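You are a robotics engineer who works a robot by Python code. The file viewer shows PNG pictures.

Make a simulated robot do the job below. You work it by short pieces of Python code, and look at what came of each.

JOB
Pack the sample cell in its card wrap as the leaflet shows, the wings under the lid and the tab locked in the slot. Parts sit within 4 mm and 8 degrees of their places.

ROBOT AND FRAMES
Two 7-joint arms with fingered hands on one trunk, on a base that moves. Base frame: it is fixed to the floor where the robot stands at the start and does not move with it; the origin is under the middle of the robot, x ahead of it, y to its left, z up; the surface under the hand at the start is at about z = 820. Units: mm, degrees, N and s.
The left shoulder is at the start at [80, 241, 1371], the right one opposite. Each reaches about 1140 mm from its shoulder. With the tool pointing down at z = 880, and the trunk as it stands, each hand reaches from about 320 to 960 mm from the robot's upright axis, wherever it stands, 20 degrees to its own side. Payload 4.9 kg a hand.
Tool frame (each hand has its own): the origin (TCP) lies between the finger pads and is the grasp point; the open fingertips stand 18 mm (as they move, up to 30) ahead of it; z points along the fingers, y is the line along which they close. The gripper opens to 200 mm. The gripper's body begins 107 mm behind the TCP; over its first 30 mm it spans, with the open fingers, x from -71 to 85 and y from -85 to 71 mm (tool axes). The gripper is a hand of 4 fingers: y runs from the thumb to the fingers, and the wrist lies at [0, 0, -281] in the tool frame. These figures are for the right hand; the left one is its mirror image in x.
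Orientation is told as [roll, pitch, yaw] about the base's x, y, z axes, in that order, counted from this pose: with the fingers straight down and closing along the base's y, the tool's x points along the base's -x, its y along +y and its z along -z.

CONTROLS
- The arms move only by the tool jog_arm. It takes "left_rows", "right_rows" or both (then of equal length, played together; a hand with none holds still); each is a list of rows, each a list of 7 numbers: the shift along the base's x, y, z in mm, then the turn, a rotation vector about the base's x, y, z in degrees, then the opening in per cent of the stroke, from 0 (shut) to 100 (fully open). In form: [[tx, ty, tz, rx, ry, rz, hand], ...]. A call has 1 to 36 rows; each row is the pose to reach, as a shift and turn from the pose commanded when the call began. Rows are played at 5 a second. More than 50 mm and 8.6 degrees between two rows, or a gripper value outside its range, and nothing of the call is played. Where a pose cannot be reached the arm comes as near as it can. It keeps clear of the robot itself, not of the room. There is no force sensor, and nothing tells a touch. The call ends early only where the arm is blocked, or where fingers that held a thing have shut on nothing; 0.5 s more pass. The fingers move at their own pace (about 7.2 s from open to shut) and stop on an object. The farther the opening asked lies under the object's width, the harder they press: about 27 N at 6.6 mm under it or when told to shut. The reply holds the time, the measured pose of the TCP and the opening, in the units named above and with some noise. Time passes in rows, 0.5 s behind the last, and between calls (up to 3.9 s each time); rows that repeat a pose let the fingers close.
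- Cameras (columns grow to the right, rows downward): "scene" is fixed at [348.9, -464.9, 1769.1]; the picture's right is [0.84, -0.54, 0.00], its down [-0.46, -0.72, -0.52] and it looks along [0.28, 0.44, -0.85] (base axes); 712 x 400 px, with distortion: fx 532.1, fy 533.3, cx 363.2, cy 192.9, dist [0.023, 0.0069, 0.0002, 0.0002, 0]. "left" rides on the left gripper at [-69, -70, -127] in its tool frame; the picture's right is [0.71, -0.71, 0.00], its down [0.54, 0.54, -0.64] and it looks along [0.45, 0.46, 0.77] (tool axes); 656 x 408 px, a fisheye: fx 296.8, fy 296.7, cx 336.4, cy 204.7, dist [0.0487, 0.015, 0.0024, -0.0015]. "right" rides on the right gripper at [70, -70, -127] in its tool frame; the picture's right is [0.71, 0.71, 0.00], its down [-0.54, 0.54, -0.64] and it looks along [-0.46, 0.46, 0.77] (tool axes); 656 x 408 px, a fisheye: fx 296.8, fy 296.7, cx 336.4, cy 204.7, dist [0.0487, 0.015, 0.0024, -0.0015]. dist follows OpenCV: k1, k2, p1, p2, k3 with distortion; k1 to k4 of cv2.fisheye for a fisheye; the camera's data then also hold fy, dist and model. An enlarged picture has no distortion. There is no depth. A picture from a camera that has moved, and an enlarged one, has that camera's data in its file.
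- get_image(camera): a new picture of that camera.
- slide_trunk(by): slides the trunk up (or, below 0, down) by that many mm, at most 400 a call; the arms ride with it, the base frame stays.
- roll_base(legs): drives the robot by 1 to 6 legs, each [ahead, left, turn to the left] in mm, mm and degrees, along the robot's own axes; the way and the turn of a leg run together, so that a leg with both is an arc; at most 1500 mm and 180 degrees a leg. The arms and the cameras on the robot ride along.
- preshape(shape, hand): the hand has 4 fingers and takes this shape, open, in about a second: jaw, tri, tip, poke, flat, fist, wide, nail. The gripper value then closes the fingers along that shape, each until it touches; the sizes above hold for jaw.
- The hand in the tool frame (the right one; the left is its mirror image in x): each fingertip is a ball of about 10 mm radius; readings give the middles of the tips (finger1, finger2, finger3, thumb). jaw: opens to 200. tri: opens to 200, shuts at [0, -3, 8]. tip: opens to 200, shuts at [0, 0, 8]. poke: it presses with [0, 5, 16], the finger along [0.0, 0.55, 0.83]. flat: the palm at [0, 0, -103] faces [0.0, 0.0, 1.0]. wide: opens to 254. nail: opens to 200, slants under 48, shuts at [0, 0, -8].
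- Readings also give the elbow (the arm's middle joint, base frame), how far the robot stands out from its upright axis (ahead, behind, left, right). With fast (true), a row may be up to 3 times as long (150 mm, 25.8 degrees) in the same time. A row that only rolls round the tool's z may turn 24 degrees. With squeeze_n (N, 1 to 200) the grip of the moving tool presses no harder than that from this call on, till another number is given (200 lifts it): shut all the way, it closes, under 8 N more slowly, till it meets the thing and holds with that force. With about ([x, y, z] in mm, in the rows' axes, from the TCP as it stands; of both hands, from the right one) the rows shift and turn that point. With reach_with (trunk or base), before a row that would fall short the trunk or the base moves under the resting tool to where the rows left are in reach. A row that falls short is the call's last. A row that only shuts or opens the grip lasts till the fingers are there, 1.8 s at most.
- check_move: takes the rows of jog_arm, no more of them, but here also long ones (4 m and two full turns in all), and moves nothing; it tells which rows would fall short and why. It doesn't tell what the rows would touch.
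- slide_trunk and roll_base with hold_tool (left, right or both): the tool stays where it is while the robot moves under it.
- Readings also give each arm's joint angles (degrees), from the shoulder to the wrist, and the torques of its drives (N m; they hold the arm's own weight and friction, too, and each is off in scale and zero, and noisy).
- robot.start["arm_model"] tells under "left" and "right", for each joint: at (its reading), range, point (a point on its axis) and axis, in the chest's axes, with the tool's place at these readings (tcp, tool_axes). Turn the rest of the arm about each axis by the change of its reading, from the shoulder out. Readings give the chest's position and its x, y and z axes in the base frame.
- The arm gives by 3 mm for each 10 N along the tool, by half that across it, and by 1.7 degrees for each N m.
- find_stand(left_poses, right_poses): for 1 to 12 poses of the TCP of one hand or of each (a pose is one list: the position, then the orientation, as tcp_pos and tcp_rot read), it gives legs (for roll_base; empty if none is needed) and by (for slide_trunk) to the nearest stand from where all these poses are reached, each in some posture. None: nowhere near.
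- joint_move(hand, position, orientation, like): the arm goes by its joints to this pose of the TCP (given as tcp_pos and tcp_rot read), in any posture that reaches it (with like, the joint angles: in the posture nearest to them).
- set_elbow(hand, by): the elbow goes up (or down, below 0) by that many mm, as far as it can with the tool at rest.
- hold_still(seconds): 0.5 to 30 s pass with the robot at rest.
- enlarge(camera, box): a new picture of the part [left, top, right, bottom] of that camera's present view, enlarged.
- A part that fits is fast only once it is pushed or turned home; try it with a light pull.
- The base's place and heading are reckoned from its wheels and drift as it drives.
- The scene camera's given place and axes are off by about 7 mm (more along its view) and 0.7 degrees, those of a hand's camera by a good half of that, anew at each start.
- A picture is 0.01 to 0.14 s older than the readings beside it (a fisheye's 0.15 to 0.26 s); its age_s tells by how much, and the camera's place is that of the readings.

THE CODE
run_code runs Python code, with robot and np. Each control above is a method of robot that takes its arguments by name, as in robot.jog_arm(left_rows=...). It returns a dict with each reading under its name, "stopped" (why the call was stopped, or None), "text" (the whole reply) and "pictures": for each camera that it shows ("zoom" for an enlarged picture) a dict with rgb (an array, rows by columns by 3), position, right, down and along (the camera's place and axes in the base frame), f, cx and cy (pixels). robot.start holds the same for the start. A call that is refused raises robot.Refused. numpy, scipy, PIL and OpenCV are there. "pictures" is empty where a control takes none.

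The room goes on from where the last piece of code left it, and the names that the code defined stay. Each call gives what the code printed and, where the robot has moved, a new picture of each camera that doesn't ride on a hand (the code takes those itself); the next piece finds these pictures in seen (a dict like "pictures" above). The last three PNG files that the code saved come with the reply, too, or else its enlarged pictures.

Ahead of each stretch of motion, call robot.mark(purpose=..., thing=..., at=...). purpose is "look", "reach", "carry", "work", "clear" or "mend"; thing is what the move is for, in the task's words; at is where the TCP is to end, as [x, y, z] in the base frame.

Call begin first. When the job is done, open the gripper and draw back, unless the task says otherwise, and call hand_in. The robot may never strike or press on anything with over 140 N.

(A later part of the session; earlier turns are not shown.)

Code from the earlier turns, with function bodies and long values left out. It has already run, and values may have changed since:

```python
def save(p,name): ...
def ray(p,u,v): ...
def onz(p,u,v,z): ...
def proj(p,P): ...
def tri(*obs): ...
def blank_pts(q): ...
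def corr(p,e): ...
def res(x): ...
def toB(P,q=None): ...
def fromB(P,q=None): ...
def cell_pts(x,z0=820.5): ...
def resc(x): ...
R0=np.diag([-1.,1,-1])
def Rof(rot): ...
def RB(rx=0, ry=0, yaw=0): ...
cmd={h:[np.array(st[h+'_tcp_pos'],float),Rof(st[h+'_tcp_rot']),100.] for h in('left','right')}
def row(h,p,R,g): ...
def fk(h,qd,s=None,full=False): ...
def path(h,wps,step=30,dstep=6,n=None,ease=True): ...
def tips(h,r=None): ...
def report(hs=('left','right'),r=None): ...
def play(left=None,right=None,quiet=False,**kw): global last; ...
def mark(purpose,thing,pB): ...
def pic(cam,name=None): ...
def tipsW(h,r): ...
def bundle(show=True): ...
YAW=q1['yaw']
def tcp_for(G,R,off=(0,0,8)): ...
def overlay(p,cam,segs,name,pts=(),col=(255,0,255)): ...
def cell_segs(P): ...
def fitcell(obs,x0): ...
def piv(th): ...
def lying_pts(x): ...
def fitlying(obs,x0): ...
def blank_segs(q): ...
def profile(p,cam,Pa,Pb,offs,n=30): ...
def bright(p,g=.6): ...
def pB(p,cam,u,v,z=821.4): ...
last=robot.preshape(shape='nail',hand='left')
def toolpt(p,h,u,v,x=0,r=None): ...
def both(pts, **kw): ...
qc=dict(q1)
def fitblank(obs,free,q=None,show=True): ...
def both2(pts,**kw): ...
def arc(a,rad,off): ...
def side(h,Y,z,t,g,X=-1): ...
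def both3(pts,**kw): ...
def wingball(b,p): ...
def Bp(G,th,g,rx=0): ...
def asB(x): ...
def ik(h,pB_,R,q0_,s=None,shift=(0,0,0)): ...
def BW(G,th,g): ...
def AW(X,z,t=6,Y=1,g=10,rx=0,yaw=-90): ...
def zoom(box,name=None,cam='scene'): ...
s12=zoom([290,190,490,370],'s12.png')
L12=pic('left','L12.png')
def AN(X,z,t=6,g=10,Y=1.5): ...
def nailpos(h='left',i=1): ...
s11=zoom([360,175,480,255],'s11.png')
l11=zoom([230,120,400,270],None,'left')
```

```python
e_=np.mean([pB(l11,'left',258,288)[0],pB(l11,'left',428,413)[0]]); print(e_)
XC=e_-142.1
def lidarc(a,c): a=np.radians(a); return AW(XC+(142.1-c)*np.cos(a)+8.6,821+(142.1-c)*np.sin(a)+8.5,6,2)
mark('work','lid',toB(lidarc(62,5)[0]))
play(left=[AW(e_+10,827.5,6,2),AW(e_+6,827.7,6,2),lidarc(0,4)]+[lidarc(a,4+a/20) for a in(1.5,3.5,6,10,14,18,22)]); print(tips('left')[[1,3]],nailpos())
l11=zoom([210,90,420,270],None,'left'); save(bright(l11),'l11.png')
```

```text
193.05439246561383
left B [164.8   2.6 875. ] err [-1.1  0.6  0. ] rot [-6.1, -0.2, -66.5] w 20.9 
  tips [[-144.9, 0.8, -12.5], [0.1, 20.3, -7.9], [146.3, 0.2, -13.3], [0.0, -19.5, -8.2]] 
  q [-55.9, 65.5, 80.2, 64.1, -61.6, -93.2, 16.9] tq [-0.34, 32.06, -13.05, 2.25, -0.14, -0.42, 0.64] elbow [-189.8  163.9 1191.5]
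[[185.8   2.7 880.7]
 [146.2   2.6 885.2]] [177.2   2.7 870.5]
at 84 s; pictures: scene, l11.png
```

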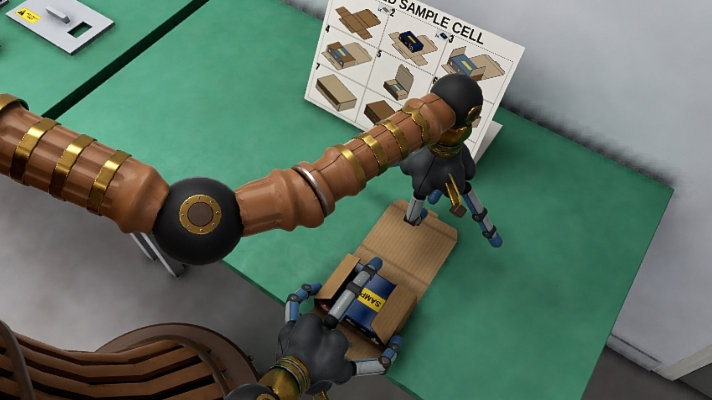

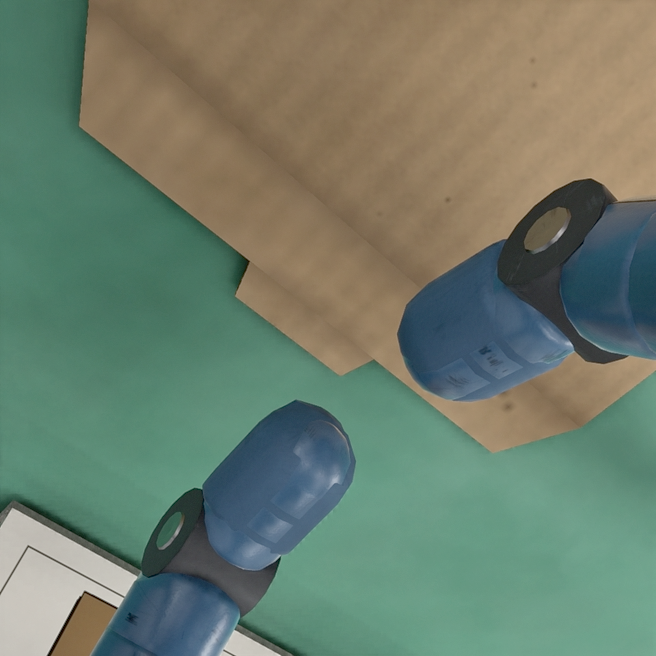

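```python
for k,uv in dict(ttR=(236,295),ttL=(340,376),flapR=(80,125),flapL=(492,452),lidL=(583,428)).items(): print(k,pB(l11,'left',*uv))
report(['right']); s13=zoom([360,175,480,255],'s13.png'); R13=pic('right','R13.png')
```

```text
ttR [194.9 -12.7 821.4]
ttL [195.   21.5 821.4]
flapR [185.9 -61.8 821.4]
flapL [184.6  70.  821.4]
lidL [161.8  82.4 821.4]
right B [-89.1   2.8 856.4] err [-2.   1.8  1.8] rot [0.0, -55.1, 23.4] w 162.0 
  tips [[115.8, -0.9, 5.5], [0.0, 82.5, 9.0], [-114.8, 0.2, 5.8], [0.2, -85.7, 8.9]] 
  q [94.0, 60.6, -145.3, 134.7, -18.0, -43.4, -26.7] tq [0.68, 12.26, 8.29, 11.65, -1.64, 0.4, -0.17] elbow [-647.8 -226.8 1122.7]
at 84 s; pictures: s13.png, R13.png
```

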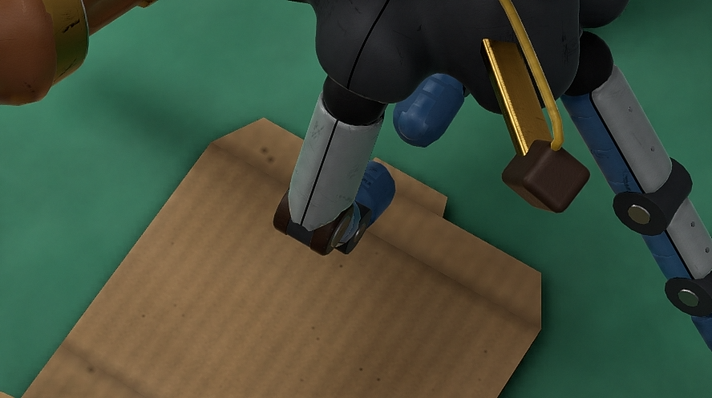

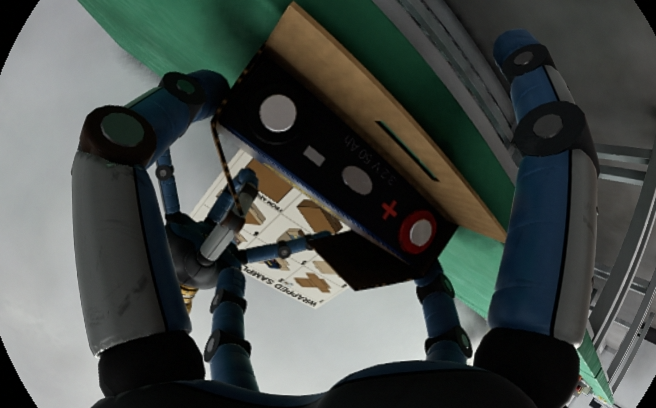

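```python
mark('mend','lid',toB(AW(196,828)[0]))
pl=path('left',[asB(AW(206,850,6,2)),asB(AW(209,836,6,2)),asB(AW(209,827.7,6,2))],n=8)
pl+=[AW(*p,6,2) for p in((205,827.5),(200,827.5),(196,827.7),(194,829),(193.3,832),(193,835),(192.6,838),(192.3,841),(192,844))]
cr=tuple(cmd['right'][:2])
play(left=pl,right=[(*cr,66)],squeeze_n=20); print(tips('left')[[1,3]],nailpos(),tips('right'))
l11=zoom([210,90,420,270],None,'left'); save(bright(l11),'l11.png'); s13=zoom([360,175,480,255],'s13.png')
```

```text
left B [173.9   3.2 837.4] err [ 2.6  1.2 -0.7] rot [-5.7, -0.2, -66.4] w 21.6 
  tips [[-144.9, 0.8, -12.5], [0.0, 24.2, -5.5], [146.3, 0.2, -13.3], [0.0, -19.5, -8.2]] 
  q [-53.8, 63.9, 81.0, 59.6, -60.9, -89.3, 18.5] tq [-5.69, 30.91, -10.58, -0.37, 0.64, -2.9, 0.55] elbow [-177.5  170.5 1178.9]
right B [-89.3   2.8 856.5] err [-2.2  1.8  1.9] rot [0.1, -55.0, 23.3] w 159.2 
  tips [[115.8, -0.9, 5.5], [0.0, 82.5, 9.0], [-116.1, 0.0, 5.5], [-0.7, -83.5, 9.0]] 
  q [94.1, 60.8, -145.3, 134.8, -18.0, -43.2, -26.7] tq [-0.04, 11.81, 8.59, 11.49, -1.57, 0.51, -0.16] elbow [-650.2 -224.6 1125.4]
[[198.5   3.3 840.5]
 [155.3   3.2 847.5]] [189.9   3.2 830.2] [[-151.2    2.   758.5]
 [ -81.8   85.2  851.4]
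 [ -18.2    2.6  948.4]
 [ -81.6  -80.8  851.8]]
at 89 s; pictures: scene, l11.png, s13.png
```

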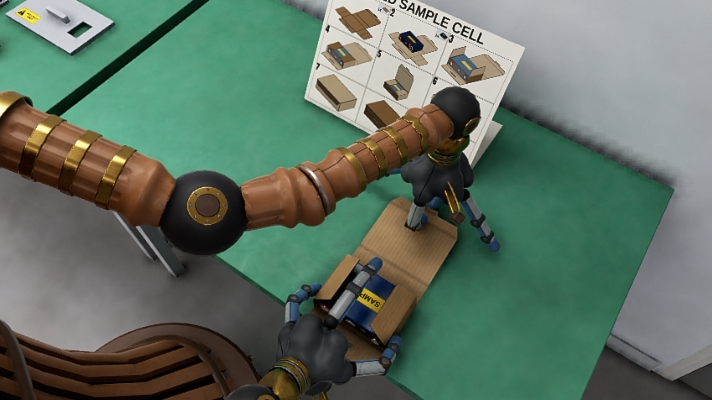

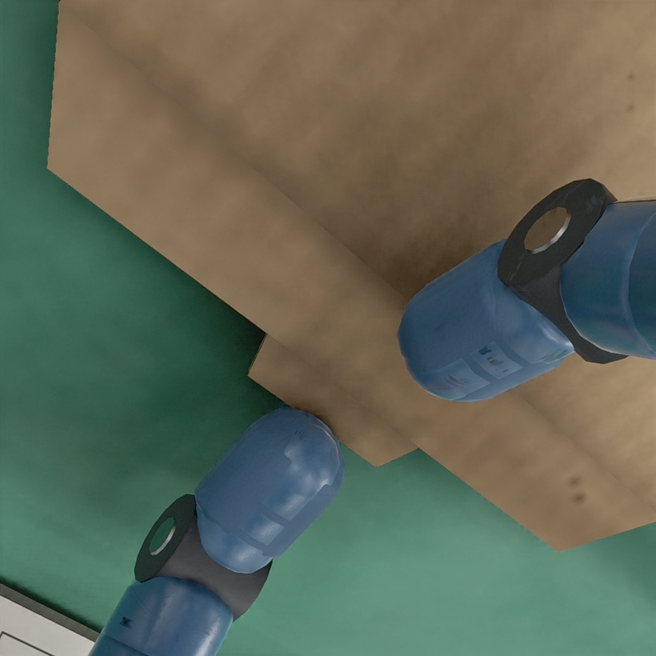

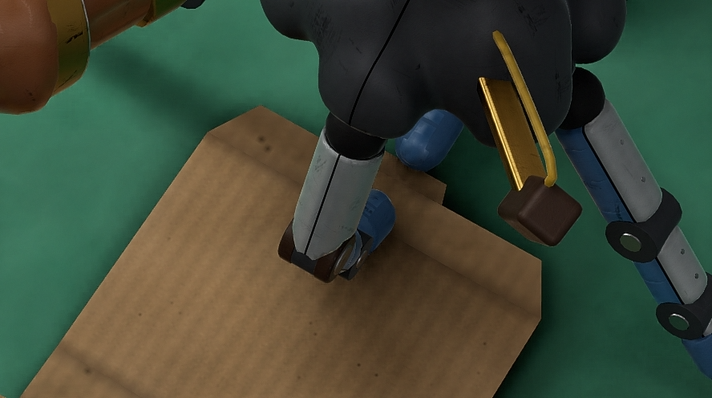

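```python
mark('work','lid',toB(lidarc(62,7)[0]))
play(left=[lidarc(a,8.8) for a in(8,10,12.5,15,18,21,24,27,29)]); print(tips('left')[[1,3]],nailpos())
l11=zoom([210,90,420,270],None,'left'); save(bright(l11),'l11.png'); s13=zoom([340,165,490,290],'s13.png'); r13=zoom([200,110,360,270],None,'right'); save(bright(r13),'r13.png')
```

```text
left B [155.6   3.5 888.4] err [0.2 1.5 0.1] rot [-5.9, -0.2, -66.6] w 21.5 
  tips [[-144.9, 0.8, -12.5], [0.3, 18.9, -9.0], [146.3, 0.2, -13.3], [-0.3, -21.7, -7.1]] 
  q [-57.9, 66.3, 80.9, 67.2, -62.6, -94.3, 15.9] tq [-1.61, 31.38, -12.07, 1.46, 0.3, -0.79, 0.5] elbow [-201.1  156.4 1193. ]
[[175.3   3.8 895.4]
 [134.7   3.3 897.7]] [166.7   3.8 885.1]
at 91 s; pictures: scene, l11.png, s13.png, r13.png
```

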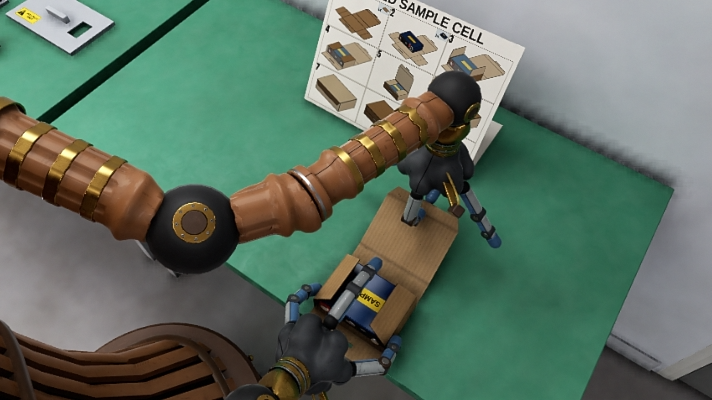

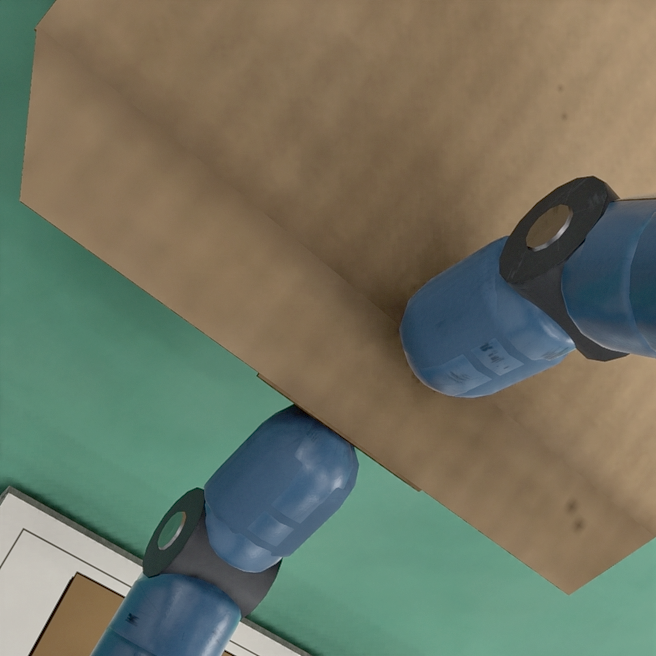

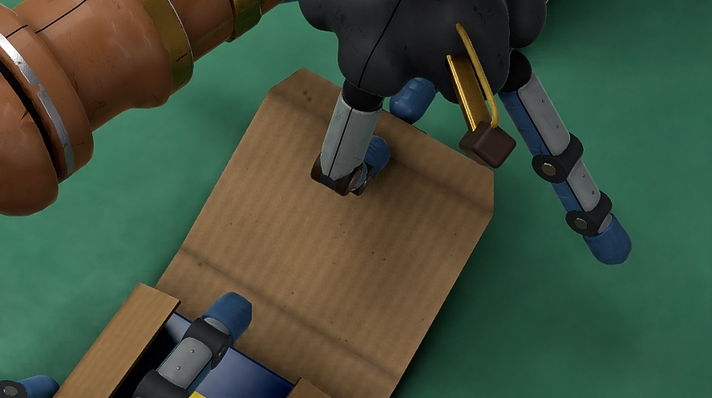

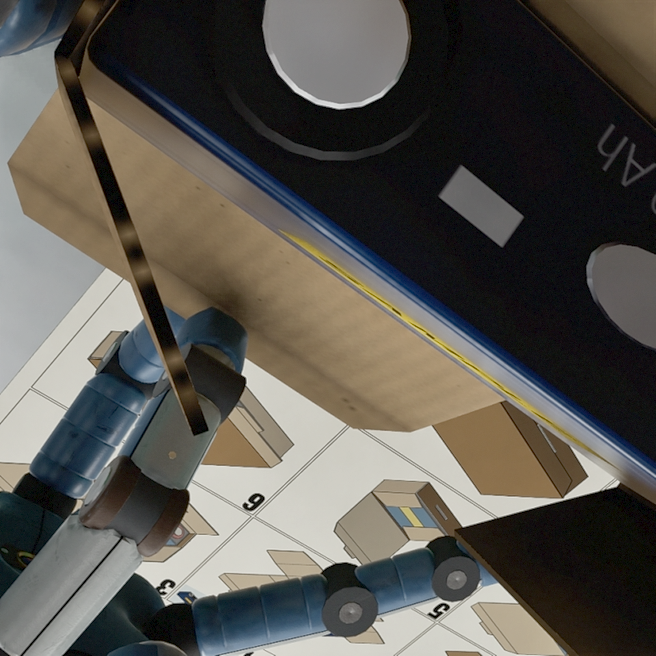

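```python
play(left=[lidarc(a,8.8) for a in(31,34,37.5,41,45,49,53,57,60,62)]); print(tips('left')[[1,3]],nailpos())
l11=zoom([190,60,440,290],None,'left'); save(bright(l11),'l11.png'); s13=zoom([330,165,490,300],'s13.png'); r13=zoom([170,110,400,330],None,'right'); save(bright(r13),'r13.png')
```

```text
left B [104.    2.6 941.3] err [ 2.6  0.6 -0. ] rot [-5.9, -0.2, -66.6] w 20.5 
  tips [[-144.9, 0.8, -12.5], [-0.6, 19.1, -8.1], [146.3, 0.2, -13.3], [-0.4, -20.5, -7.8]] 
  q [-66.2, 67.6, 80.5, 79.0, -64.2, -100.1, 13.9] tq [-1.01, 29.3, -13.87, 1.1, 0.09, -0.72, 0.52] elbow [-261.6  142.7 1208.4]
[[123.9   2.  947.4]
 [ 84.4   2.2 951.2]] [115.3   1.9 937.1]
at 94 s; pictures: scene, l11.png, s13.png, r13.png
```

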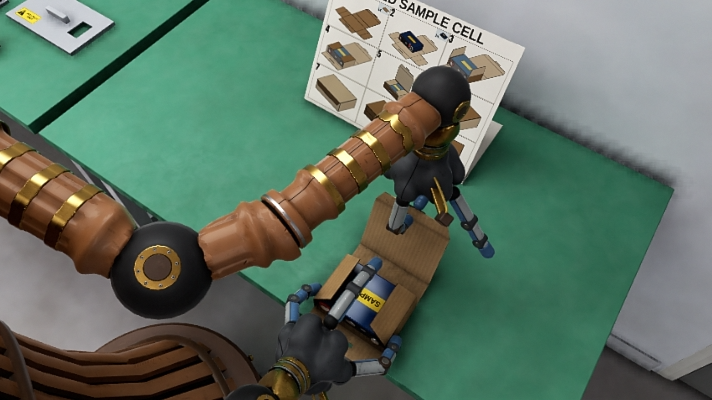

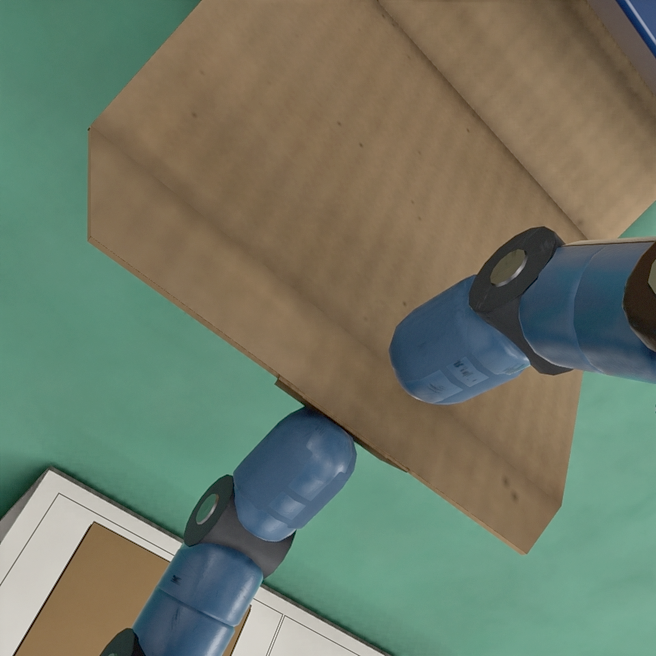

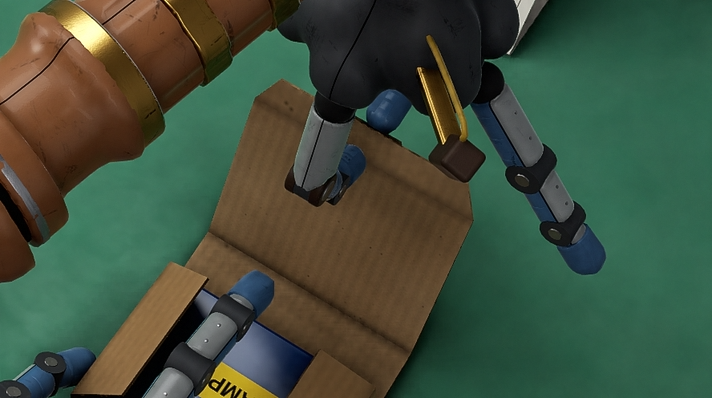

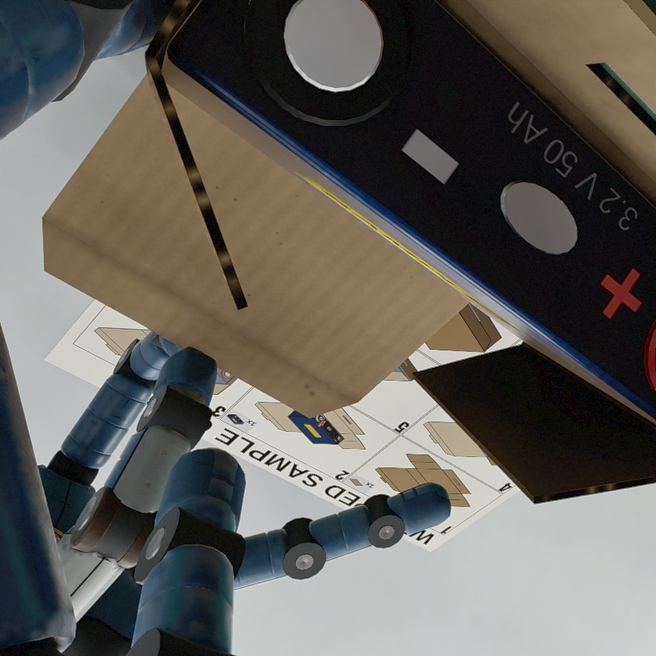

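```python
mark('reach','lid flap',toB(AW(200,880,22,2,18)[0]))
play(left=path('left',[asB(AW(136,953,6,2,11)),asB(AW(165,942,10,2,14)),asB(AW(190,916,16,2,18)),asB(AW(204,886,22,2,18))],n=9)); print(tips('left')[[1,3]])
l11=zoom([190,20,460,290],None,'left'); save(bright(l11),'l11.png'); s13=zoom([330,165,490,300],'s13.png'); r13=zoom([170,110,400,330],None,'right'); save(bright(r13),'r13.png')
```

```text
left B [173.6   1.7 888.2] err [-1.4 -0.3 -0.9] rot [-22.3, 0.0, -66.5] w 35.8 
  tips [[-144.9, 0.8, -12.5], [-0.6, 27.9, -7.8], [146.3, 0.2, -13.3], [0.4, -28.6, -8.3]] 
  q [-40.4, 70.8, 82.0, 41.6, -62.8, -101.4, 22.3] tq [-1.71, 36.8, -9.05, 1.07, 0.29, -0.59, 0.4] elbow [ -83.1  195.6 1229.6]
[[202.4   1.1 884.8]
 [150.3   2.1 906.7]]
at 96 s; pictures: scene, l11.png, s13.png, r13.png
```

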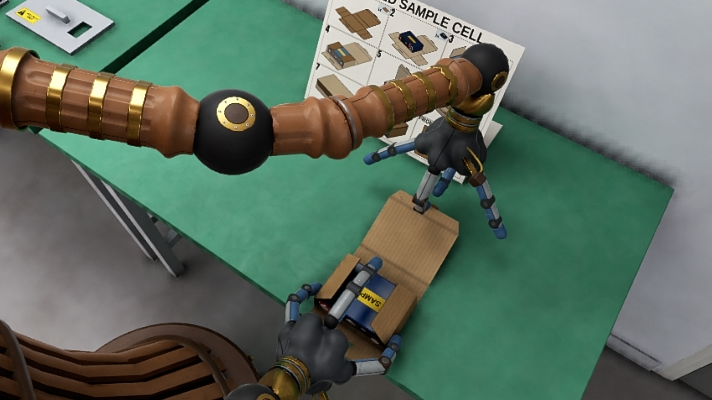

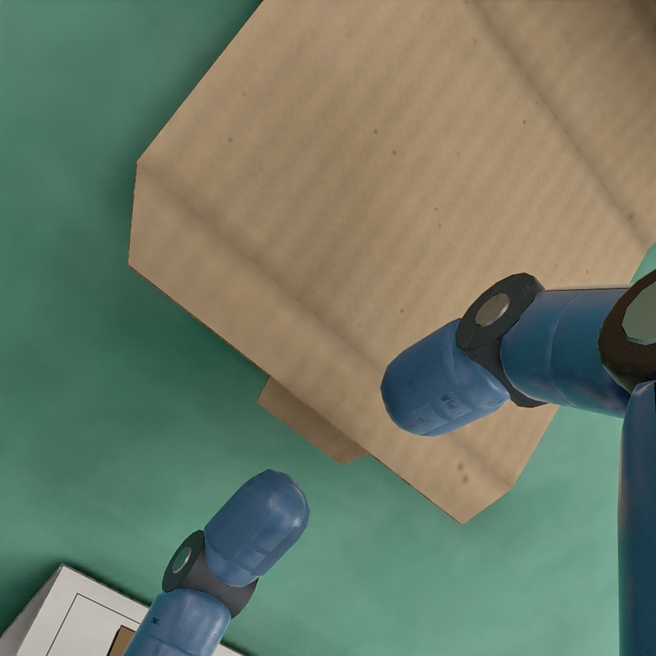

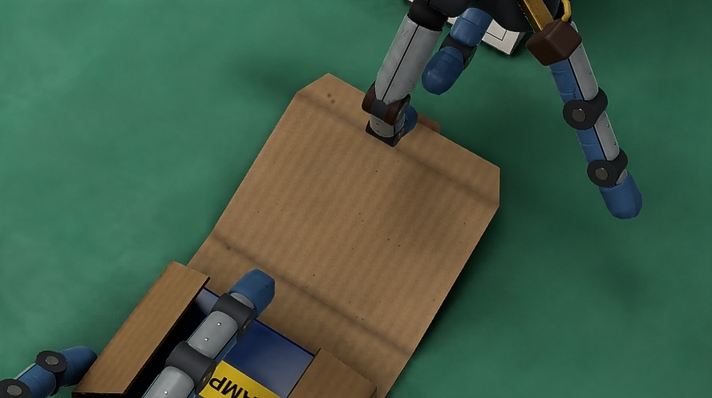

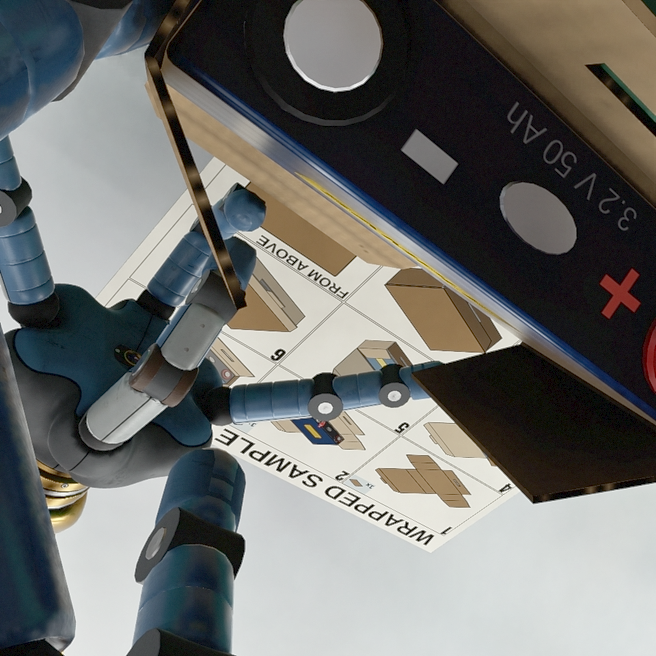

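```python
c0=fromB([-48.5,2,0]); qc.update(cx=c0[0],cy=c0[1],tW0=39,tW1=33.5,yaw=YAW+.5)
qq=fitblank([('left',l11,dict(ttR=(257,402),ttL=(343,465),tbL=(370,455),tbR=(270,376),flapL=(463,523),flapR=(129,263),lidR=(137,162),lidL=(512,490)),1.5),('scene',s13,dict(flapL=(328,72),lidL=(297,92),flapR=(500,168),lidR=(499,205),ttR=(440,124)),1.5),('right',r13,dict(flapR=(147,88)),3)],['cx','cy','yaw','al','afl','at'],dict(qc,al=20,at=-35))
P=blank_pts(qq); print({k:toB((P[k+'L']+P[k+'R'])/2) for k in('bk','lid','flap','tt')})
```

```text
{'al': 19.0, 'afl': 4.2, 'at': -41.2} centre [-48.2   1.1] yaw 0.6 res [ 1.6  0.5 -0.2 -0.1 -0.7 -1.3  1.2  0.9 -0.7  1.7 -0.9  1.3  0.6 -1.
 -0.2 -1.1  1.8  1.2  1.   1.3  1.3  0.4  1.3  1.9  1.7  1.   4.8  6.4]
{'bk': array([ 50.9,   2.1, 821.4]), 'lid': array([155.5,   3.2, 857.3]), 'flap': array([176.3,   3.4, 866.2]), 'tt': array([184.8,   3.4, 863.5])}
at 96 s; pictures: none, as the robot has not moved
```

```python
A=lambda X,z,t,g=18,Y=2.5: AW(X,z,t,Y,g)
pl=[A(205,873,23),A(205,860,24),A(203,850,24),A(197,846.5,24),A(190,846,23),A(185,845.5,22)]
play(left=pl,quiet=True)
mark('work','lid flap',toB(A(163,849,-10)[0]))
pl=[A(184.5,843.5,18),A(186,839.5,12),A(186.5,834.5,6),A(186.5,831.5,2),A(186,834.5,-3),A(182.5,839.5,-8),A(177.5,844,-11),A(172.5,846.8,-12),A(167.5,848,-12),A(162.5,848.3,-10)]
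play(left=pl); print(tips('left')[[1,3]],nailpos())
l11=zoom([190,40,440,290],None,'left'); save(bright(l11),'l11.png'); s13=zoom([330,165,490,300],'s13.png')
```

```text
left B [137.7   2.9 837.8] err [1.3 0.4 2.2] rot [10.4, -0.2, -66.7] w 44.4 
  tips [[-144.7, -0.2, -12.8], [-0.1, 32.2, -5.9], [147.6, -0.9, -13.8], [0.4, -28.6, -8.3]] 
  q [-70.8, 57.3, 81.4, 77.8, -59.4, -80.4, 19.3] tq [-2.14, 27.17, -11.92, 3.37, 0.16, -0.93, 0.56] elbow [-295.8  176.9 1136.9]
[[168.3   2.8 849.4]
 [108.    3.4 840.8]] [162.9   2.7 837.1]
at 101 s; pictures: scene, l11.png, s13.png
```

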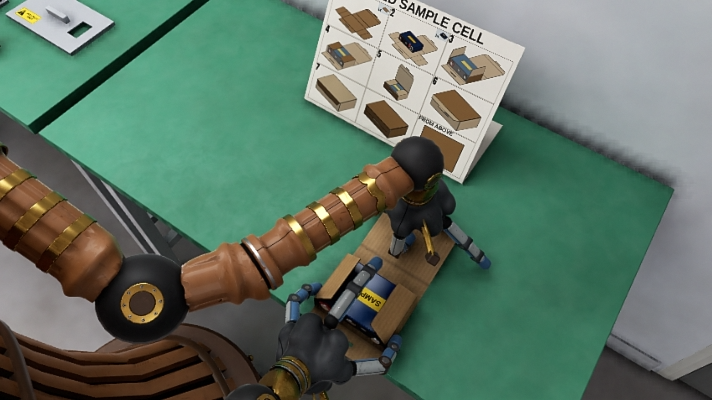

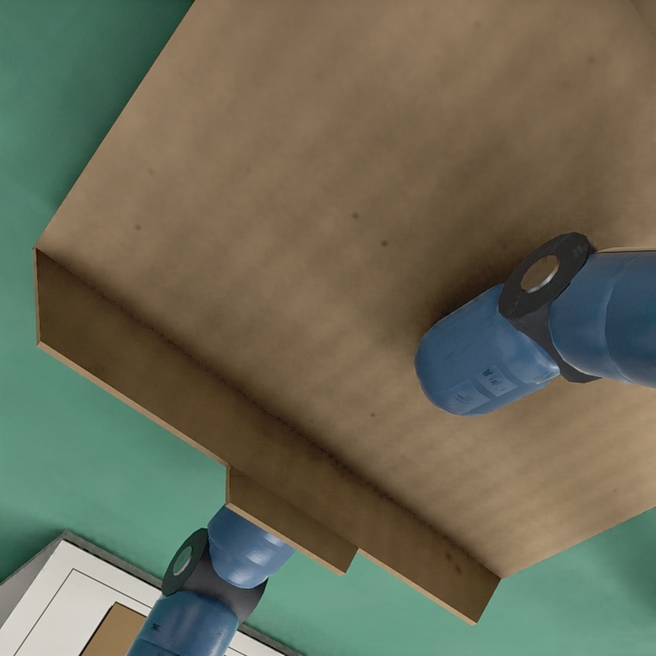

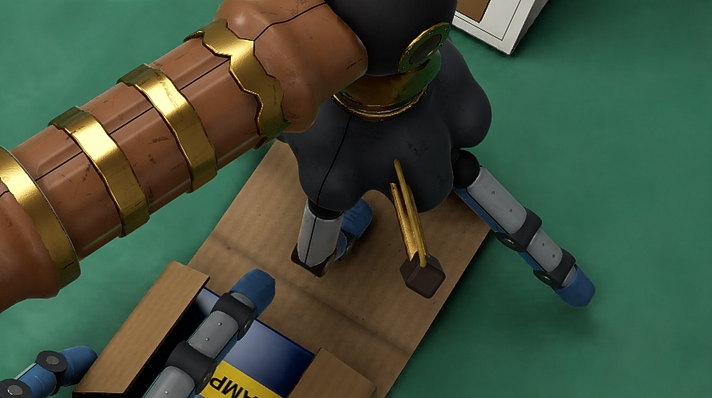

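```python
qb=dict(qq)
def showlid(q):
    P=blank_pts(q); print({k:toB((P[k+'L']+P[k+'R'])/2) for k in('bk','lid','flap','tt')})
qq=fitblank([('left',l11,dict(ttR=(230,502),ttL=(348,570),tbL=(358,545),tbR=(230,466),flapL=(477,620),flapR=(41,342),lidR=(38,249),lidL=(500,578)),1.5)],['cx','cy','yaw','al','afl','at'],dict(qb,al=5,afl=85,at=0)); showlid(qq)
```

```text
{'al': 4.1, 'afl': 91.8, 'at': -1.2} centre [-45.8   0.7] yaw 1.2 res [ 1.3 -1.  -2.  -0.  -0.2  0.6  1.3 -0.6  0.   1.6  0.6  0.8 -1.4 -0.1
  0.3 -1.4]
{'bk': array([ 53.3,   2.7, 821.4]), 'lid': array([163.6,   4.9, 829.3]), 'flap': array([161.3,   4.9, 851.8]), 'tt': array([160.5,   4.9, 860.7])}
at 101 s; pictures: none, as the robot has not moved
```

```python
play(left=[A(160,847.7,-10),A(157.5,846.3,-8),A(156.5,843.5,-4),A(156,840.5,0)]); print(tips('left')[[1,3]],nailpos())
l11=zoom([190,40,440,290],None,'left'); save(bright(l11),'l11.png'); s13=zoom([330,165,490,300],'s13.png')
```

```text
left B [133.8   4.1 833.4] err [5.8 1.6 0.9] rot [0.6, -0.2, -66.3] w 37.0 
  tips [[-145.8, 0.3, -13.0], [-0.5, 31.9, -6.3], [145.7, 0.3, -12.8], [0.4, -28.6, -8.3]] 
  q [-64.9, 60.5, 82.4, 72.1, -59.6, -86.8, 17.8] tq [-8.02, 28.11, -9.48, -0.69, 1.11, -3.81, 0.51] elbow [-253.   165.7 1154.8]
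[[165.7   3.8 840. ]
 [105.1   4.4 841.4]] [158.3   3.7 828.9]
at 102 s; pictures: scene, l11.png, s13.png
```

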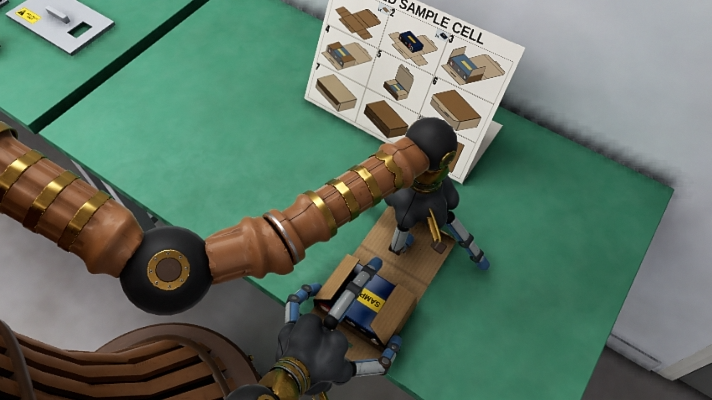

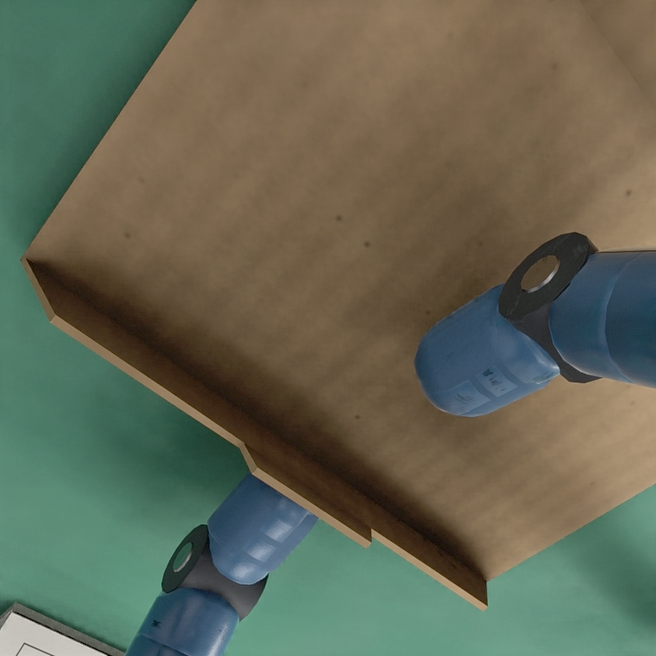

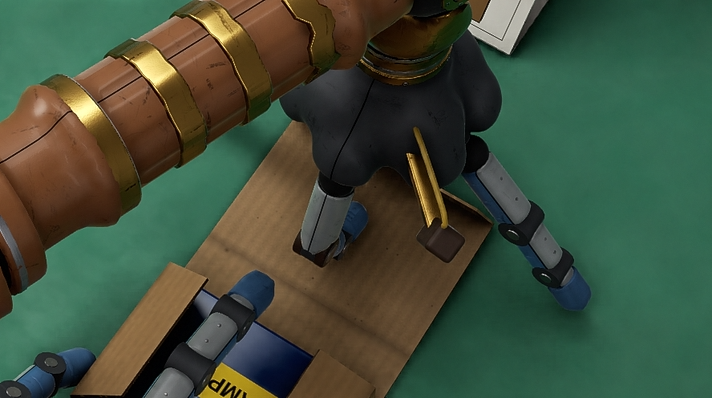

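```python
play(left=[A(166,840,-5),A(176,842,-10),A(177,846,-14),A(170.5,846.5,-15),A(164,849.3,-17),A(158.5,851,-18),A(151.5,851,-18),A(147.5,847,-15)]); print(tips('left')[[1,3]],nailpos())
l11=zoom([190,40,440,290],None,'left'); save(bright(l11),'l11.png'); s13=zoom([330,165,490,300],'s13.png')
```

```text
left B [125.1   4.2 832.2] err [2.6 1.7 0.2] rot [15.3, -0.1, -66.6] w 37.0 
  tips [[-145.8, 0.3, -13.0], [-0.5, 31.9, -6.3], [145.7, 0.3, -12.8], [0.4, -28.6, -8.3]] 
  q [-75.8, 54.6, 81.5, 81.5, -59.1, -77.4, 21.6] tq [-2.68, 26.31, -12.36, 4.33, 0.14, -0.56, 0.58] elbow [-325.4  190.  1114.2]
[[154.2   3.7 846.7]
 [ 95.4   4.6 832.7]] [149.9   3.7 834. ]
at 105 s; pictures: scene, l11.png, s13.png
```

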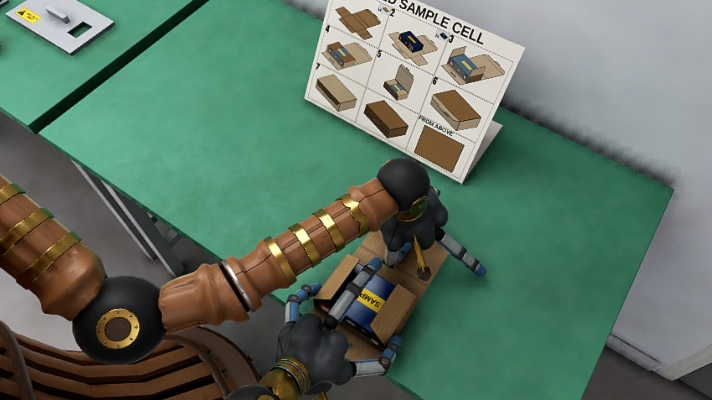

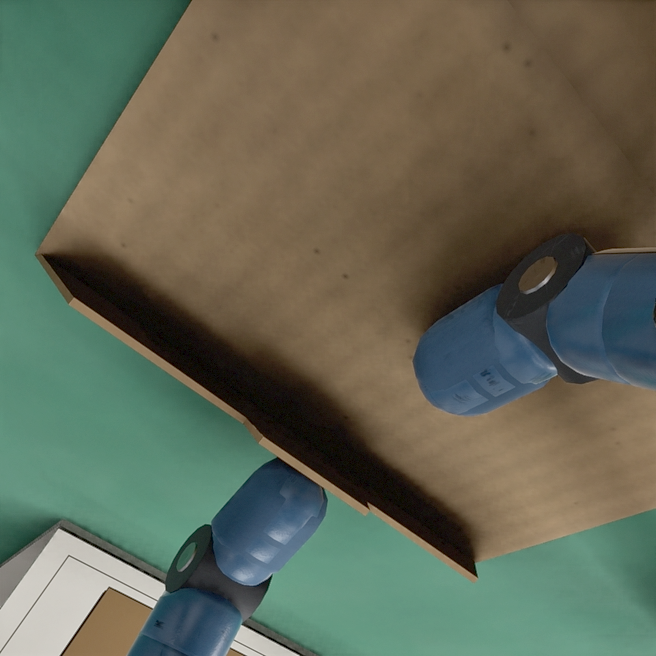

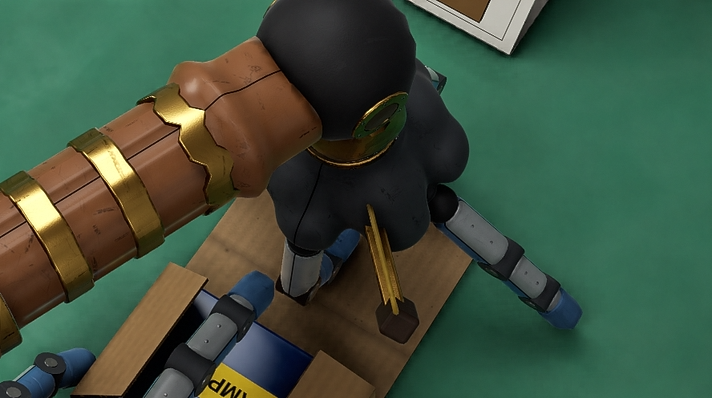

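```python
qq=fitblank([('left',l11,dict(ttR=(263,435),ttL=(369,511),tbL=(369,502),tbR=(249,416),flapL=(478,577),flapR=(74,297),lidR=(43,254),lidL=(474,564)),1.5)],['cx','cy','yaw','afl','at'],dict(qb,al=0,afl=135,at=0)); showlid(qq)
```

```text
{'afl': 136.3, 'at': -5.0} centre [-50.    2.6] yaw 0.5 res [ 1.6  2.1  1.4  0.3  0.2  0.1  1.5  2.2  2.4  2.6  0.  -1.4 -7.2 -0.5
 -0.9  1.5]
{'bk': array([ 49.2,   3.6, 821.4]), 'lid': array([159.7,   4.6, 821.4]), 'flap': array([143.4,   4.5, 837.1]), 'tt': array([137.5,   4.4, 843.7])}
at 105 s; pictures: none, as the robot has not moved
```

```python
mark('reach','tab',toB(A(160,899,-15)[0]))
play(left=[A(*p,-15) for p in((153,851),(163,855),(172,863),(176,876),(172,890),(162,899))]); print(tips('left')[[1,3]],nailpos())
l11=zoom([190,40,440,290],None,'left'); save(bright(l11),'l11.png'); r13=zoom([190,110,370,280],None,'right'); save(bright(r13),'r13.png')
```

```text
left B [137.3   2.5 883.5] err [ 0.2  0.  -0.5] rot [15.0, -0.3, -66.5] w 34.9 
  tips [[-145.8, 0.3, -13.0], [-0.6, 27.3, -9.1], [145.7, 0.3, -12.8], [0.4, -28.6, -8.3]] 
  q [-74.3, 57.8, 79.3, 83.9, -61.1, -81.2, 18.9] tq [-1.21, 28.14, -13.74, 5.08, -0.53, 0.63, 0.59] elbow [-319.3  175.4 1138.2]
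[[161.3   2.  899.4]
 [107.5   2.9 884.1]] [156.9   2.  886.7]
at 107 s; pictures: scene, l11.png, r13.png
```

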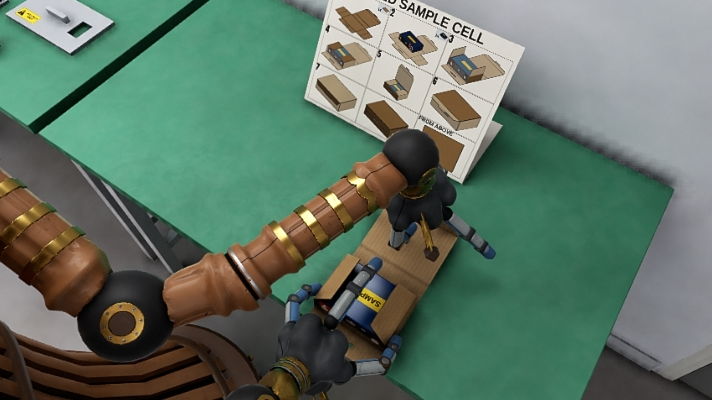

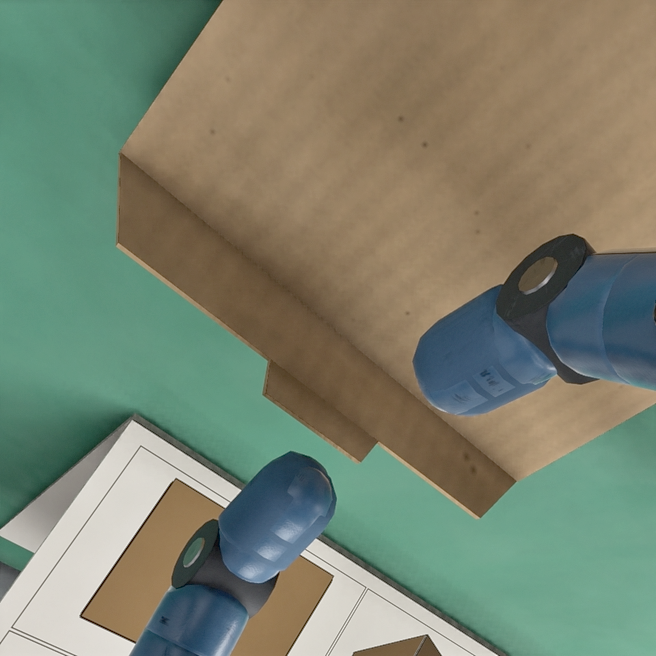

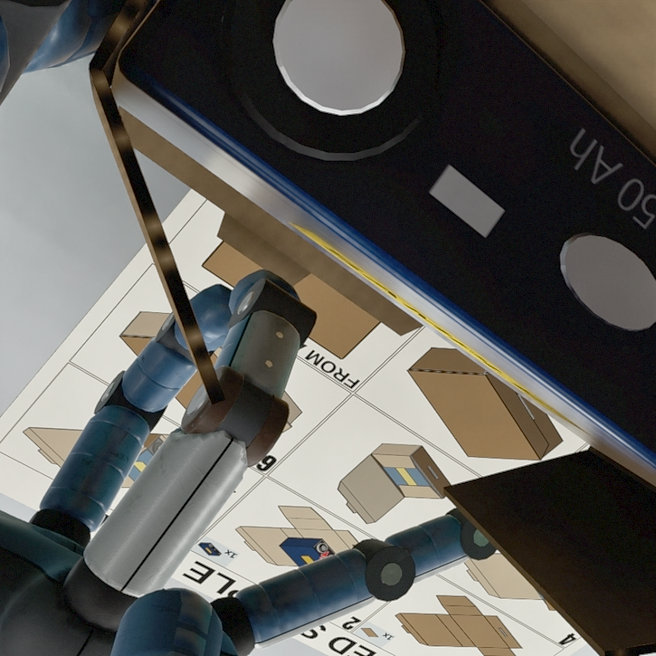

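```python
oL=('left',l11,dict(ttR=(265,393),ttL=(361,461),tbL=(377,440),tbR=(269,359),flapL=(480,516),flapR=(119,243),lidR=(122,153),lidL=(516,481)),1.5)
qq=fitblank([oL],['cx','cy','yaw','al','afl','at'],dict(qb,al=19,afl=90,at=0)); showlid(qq)
q_=fitblank([oL,('right',r13,dict(ttR=(217,236),ttL=(296,287),tbL=(309,273),tbR=(224,213),flapL=(403,336),lidL=(423,327)),2)],['cx','cy','yaw','al','afl','at'],dict(qb,al=19,afl=90,at=0)); showlid(q_)
```

```text
{'al': 10.7, 'afl': 72.0, 'at': -4.6} centre [-46.8   2.7] yaw 1.0 res [ 0.7 -0.6 -1.1 -0.6  0.  -0.   1.9  0.8 -0.3  1.1 -0.2  0.7 -1.  -0.4
 -0.1 -1.1]
{'bk': array([ 52.4,   4.4, 821.4]), 'lid': array([161. ,   6.2, 841.9]), 'flap': array([163.9,   6.3, 864.4]), 'tt': array([165.7,   6.3, 873.1])}
{'al': 12.0, 'afl': 74.1, 'at': -5.9} centre [-47.3   4. ] yaw 0.3 res [ 0.6 -0.3 -0.5  1.   0.3  1.5  1.5  0.9  0.3  3.6 -2.5 -1.9 -4.3 -2.4
 -1.5  1.6  0.9  0.7 -2.1  0.5  1.1  0.8  1.4  0.9 -0.7  1.3 16.6 -7.8]
{'bk': array([ 51.8,   4.6, 821.4]), 'lid': array([160. ,   5.2, 844.4]), 'flap': array([161.5,   5.2, 867. ]), 'tt': array([163. ,   5.2, 875.8])}
at 107 s; pictures: none, as the robot has not moved
```

```python
A=lambda X,z,t,g=18,Y=4: AW(X,z,t,Y,g)
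mark('work','lid flap',toB(A(148,835,0)[0]))
play(left=[A(174,893,-15),A(182,878,-15),A(185,862,-15),A(184,849,-16),A(178,848,-17),A(171,848.5,-17),A(164,851,-19),A(157.5,852.5,-20),A(150.5,852,-19),A(146,848,-16),A(145,843,-10),A(146,838.5,-4),A(146.5,834,0)]); print(tips('left')[[1,3]],nailpos())
l11=zoom([190,40,440,290],None,'left'); save(bright(l11),'l11.png'); s13=zoom([330,165,490,300],'s13.png')
```

```text
left B [117.9   5.1 825.6] err [-0.6  1.1 -0.4] rot [-0.1, -0.1, -66.5] w 35.9 
  tips [[-145.8, 0.3, -13.0], [0.3, 24.0, -9.8], [145.7, 0.3, -12.8], [0.4, -28.6, -8.3]] 
  q [-66.3, 60.1, 83.5, 73.0, -59.3, -87.0, 17.7] tq [-2.14, 28.7, -11.92, 2.44, 0.02, -0.38, 0.42] elbow [-264.   169.  1152.5]
[[141.9   5.5 835.4]
 [ 89.3   5.5 833.9]] [134.4   5.5 824.3]
at 110 s; pictures: scene, l11.png, s13.png
```

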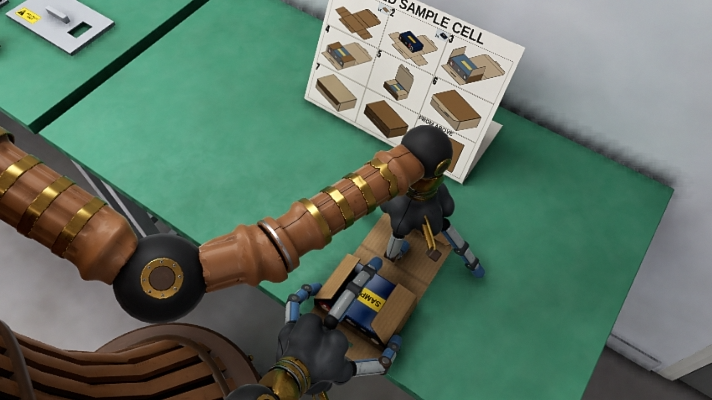

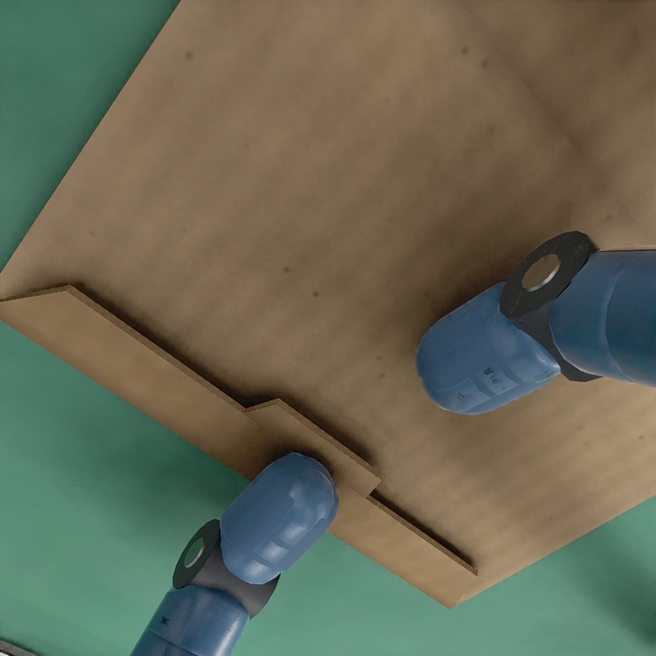

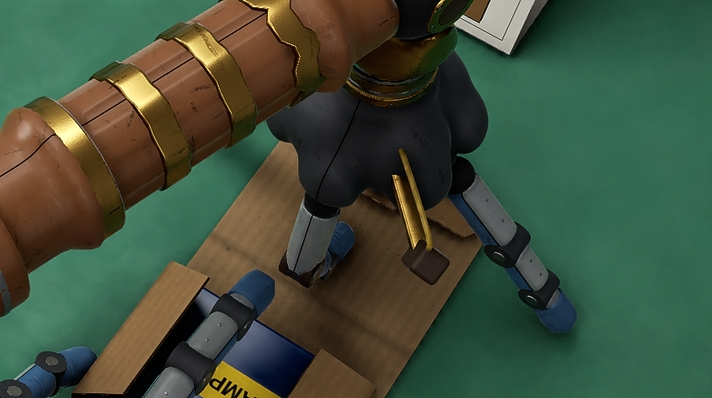

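```python
for z in(824.5,826.5,828.5):
    print(z,[pB(l11,'left',*uv,z)[:2] for uv in((276,403),(379,481),(246,413),(367,497),(68,290),(477,576))])
print(pB(l11,'left',455,607,824.5))
```

```text
824.5 [array([130.5, -13.2]), array([131. ,  21.1]), array([137.8, -16.3]), array([137.4,  22.9]), array([138.5, -61.6]), array([137.6,  68. ])]
826.5 [array([129.1, -14. ]), array([129.7,  19.8]), array([136.3, -17. ]), array([135.9,  21.6]), array([137. , -61.5]), array([136.1,  66. ])]
828.5 [array([127.8, -14.7]), array([128.3,  18.5]), array([134.9, -17.7]), array([134.4,  20.3]), array([135.5, -61.5]), array([134.7,  63.9])]
[152.1  74.8 824.5]
at 110 s; pictures: none, as the robot has not moved
```

```python
mark('reach','tab',toB(A(171,877,-15)[0]))
play(left=[A(147.5,840,-3),A(152,847,-8),A(160,853,-13),A(169,860,-15),A(172,870,-15),A(171,877,-15)]); print(tips('left')[[1,3]],nailpos())
l11=zoom([190,40,440,290],None,'left'); save(bright(l11),'l11.png')
```

```text
left B [146.    4.  862.2] err [-0.1 -0.   0.2] rot [15.0, -0.4, -66.5] w 37.2 
  tips [[-145.8, 0.3, -13.0], [0.1, 28.0, -7.6], [145.7, 0.3, -12.8], [0.4, -28.6, -8.3]] 
  q [-73.0, 57.0, 80.1, 81.6, -60.2, -79.2, 19.1] tq [-0.93, 27.66, -13.88, 4.97, -0.43, 0.49, 0.64] elbow [-309.1  177.7 1132.5]
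[[171.    4.2 876.8]
 [116.2   4.4 862.8]] [166.7   4.1 864.1]
at 111 s; pictures: scene, l11.png
```

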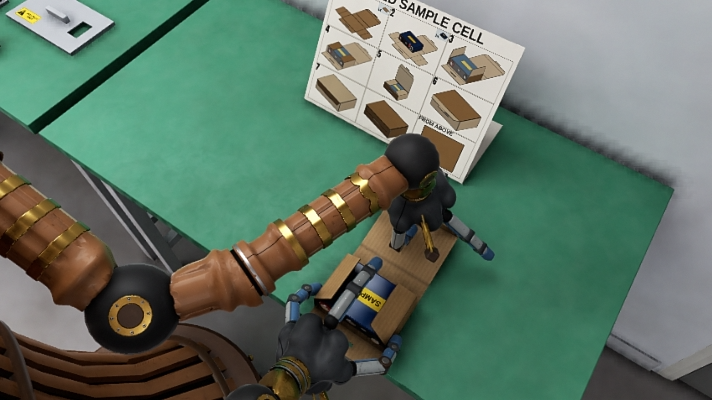

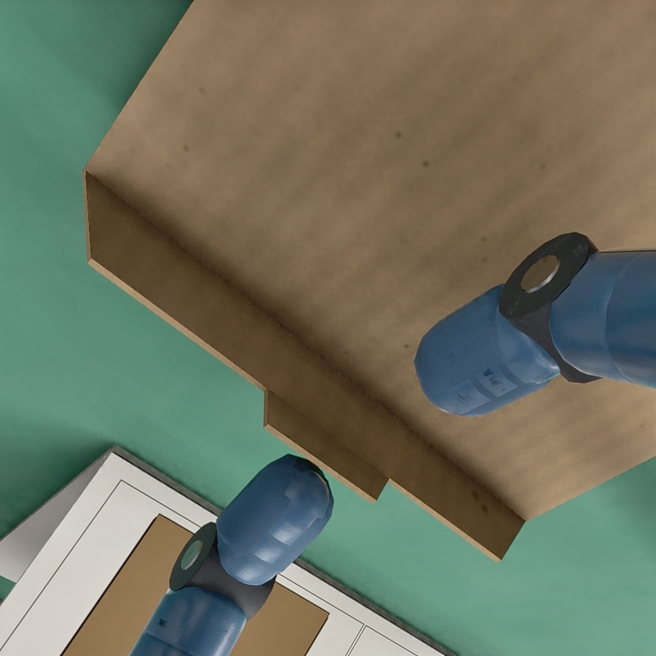

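```python
oL=('left',l11,dict(ttR=(268,423),ttL=(378,498),tbL=(389,476),tbR=(268,388),flapL=(502,557),flapR=(91,258),lidR=(88,171),lidL=(525,521)),1.5)
qq=fitblank([oL],['cx','cy','yaw','al','afl','at'],dict(qb,al=9,afl=90,at=0)); showlid(qq)
```

```text
{'al': 9.6, 'afl': 88.1, 'at': -3.2} centre [-47.    1.1] yaw 1.0 res [ 1.  -0.3 -1.4 -0.4 -0.1  0.   1.5  0.8 -0.1  1.1  0.9  0.7 -1.9 -0.5
 -0.  -1.7]
{'bk': array([ 52.1,   2.8, 821.4]), 'lid': array([161.1,   4.7, 839.8]), 'flap': array([158.1,   4.7, 862.2]), 'tt': array([157.4,   4.7, 871.1])}
at 111 s; pictures: none, as the robot has not moved
```

```python
def dvec(a): return np.array([np.cos(np.radians(a)),np.sin(np.radians(a))])
def tabN(lid,ph,ga,s=6.5,t=-15,H0=(50.8,821.4)):
    a=lid+ph+ga; n=dvec(a-90); F=.42*(.47*max(ga,0)+3)/s
    N=np.array(H0)+110.6*dvec(lid)+22.6*dvec(lid+ph)+s*dvec(a)+2*n-n*F*.8
    return AN(N[0],N[1],t,18,4)
sq=[(9.6,88,-3),(9,95,8),(6.5,98,13),(3.5,100,18),(0.5,103,25),(0,107,45),(0,109,65)]
mark('work','tab',toB(tabN(0,78,142)[0]))
play(left=[AN(164,868.7,-15,18,4)]+[tabN(*s) for s in sq]); print(tips('left')[[1,3]],nailpos())
l11=zoom([190,40,440,290],None,'left'); save(bright(l11),'l11.png')
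```

```text
left B [127.7   5.5 841.4] err [ 0.7  1.5 -0. ] rot [15.1, -0.4, -66.5] w 36.4 
  tips [[-145.8, 0.3, -13.0], [0.3, 27.2, -7.7], [145.7, 0.3, -12.8], [0.4, -28.6, -8.3]] 
  q [-75.4, 55.0, 81.1, 82.2, -58.9, -78.4, 20.8] tq [-1.19, 26.39, -12.44, 4.11, -0.02, 0.35, 0.52] elbow [-320.2  186.1 1120. ]
[[151.9   5.9 855.9]
 [ 97.9   5.9 842. ]] [147.6   5.8 843.2]
at 113 s; pictures: scene, l11.png
```

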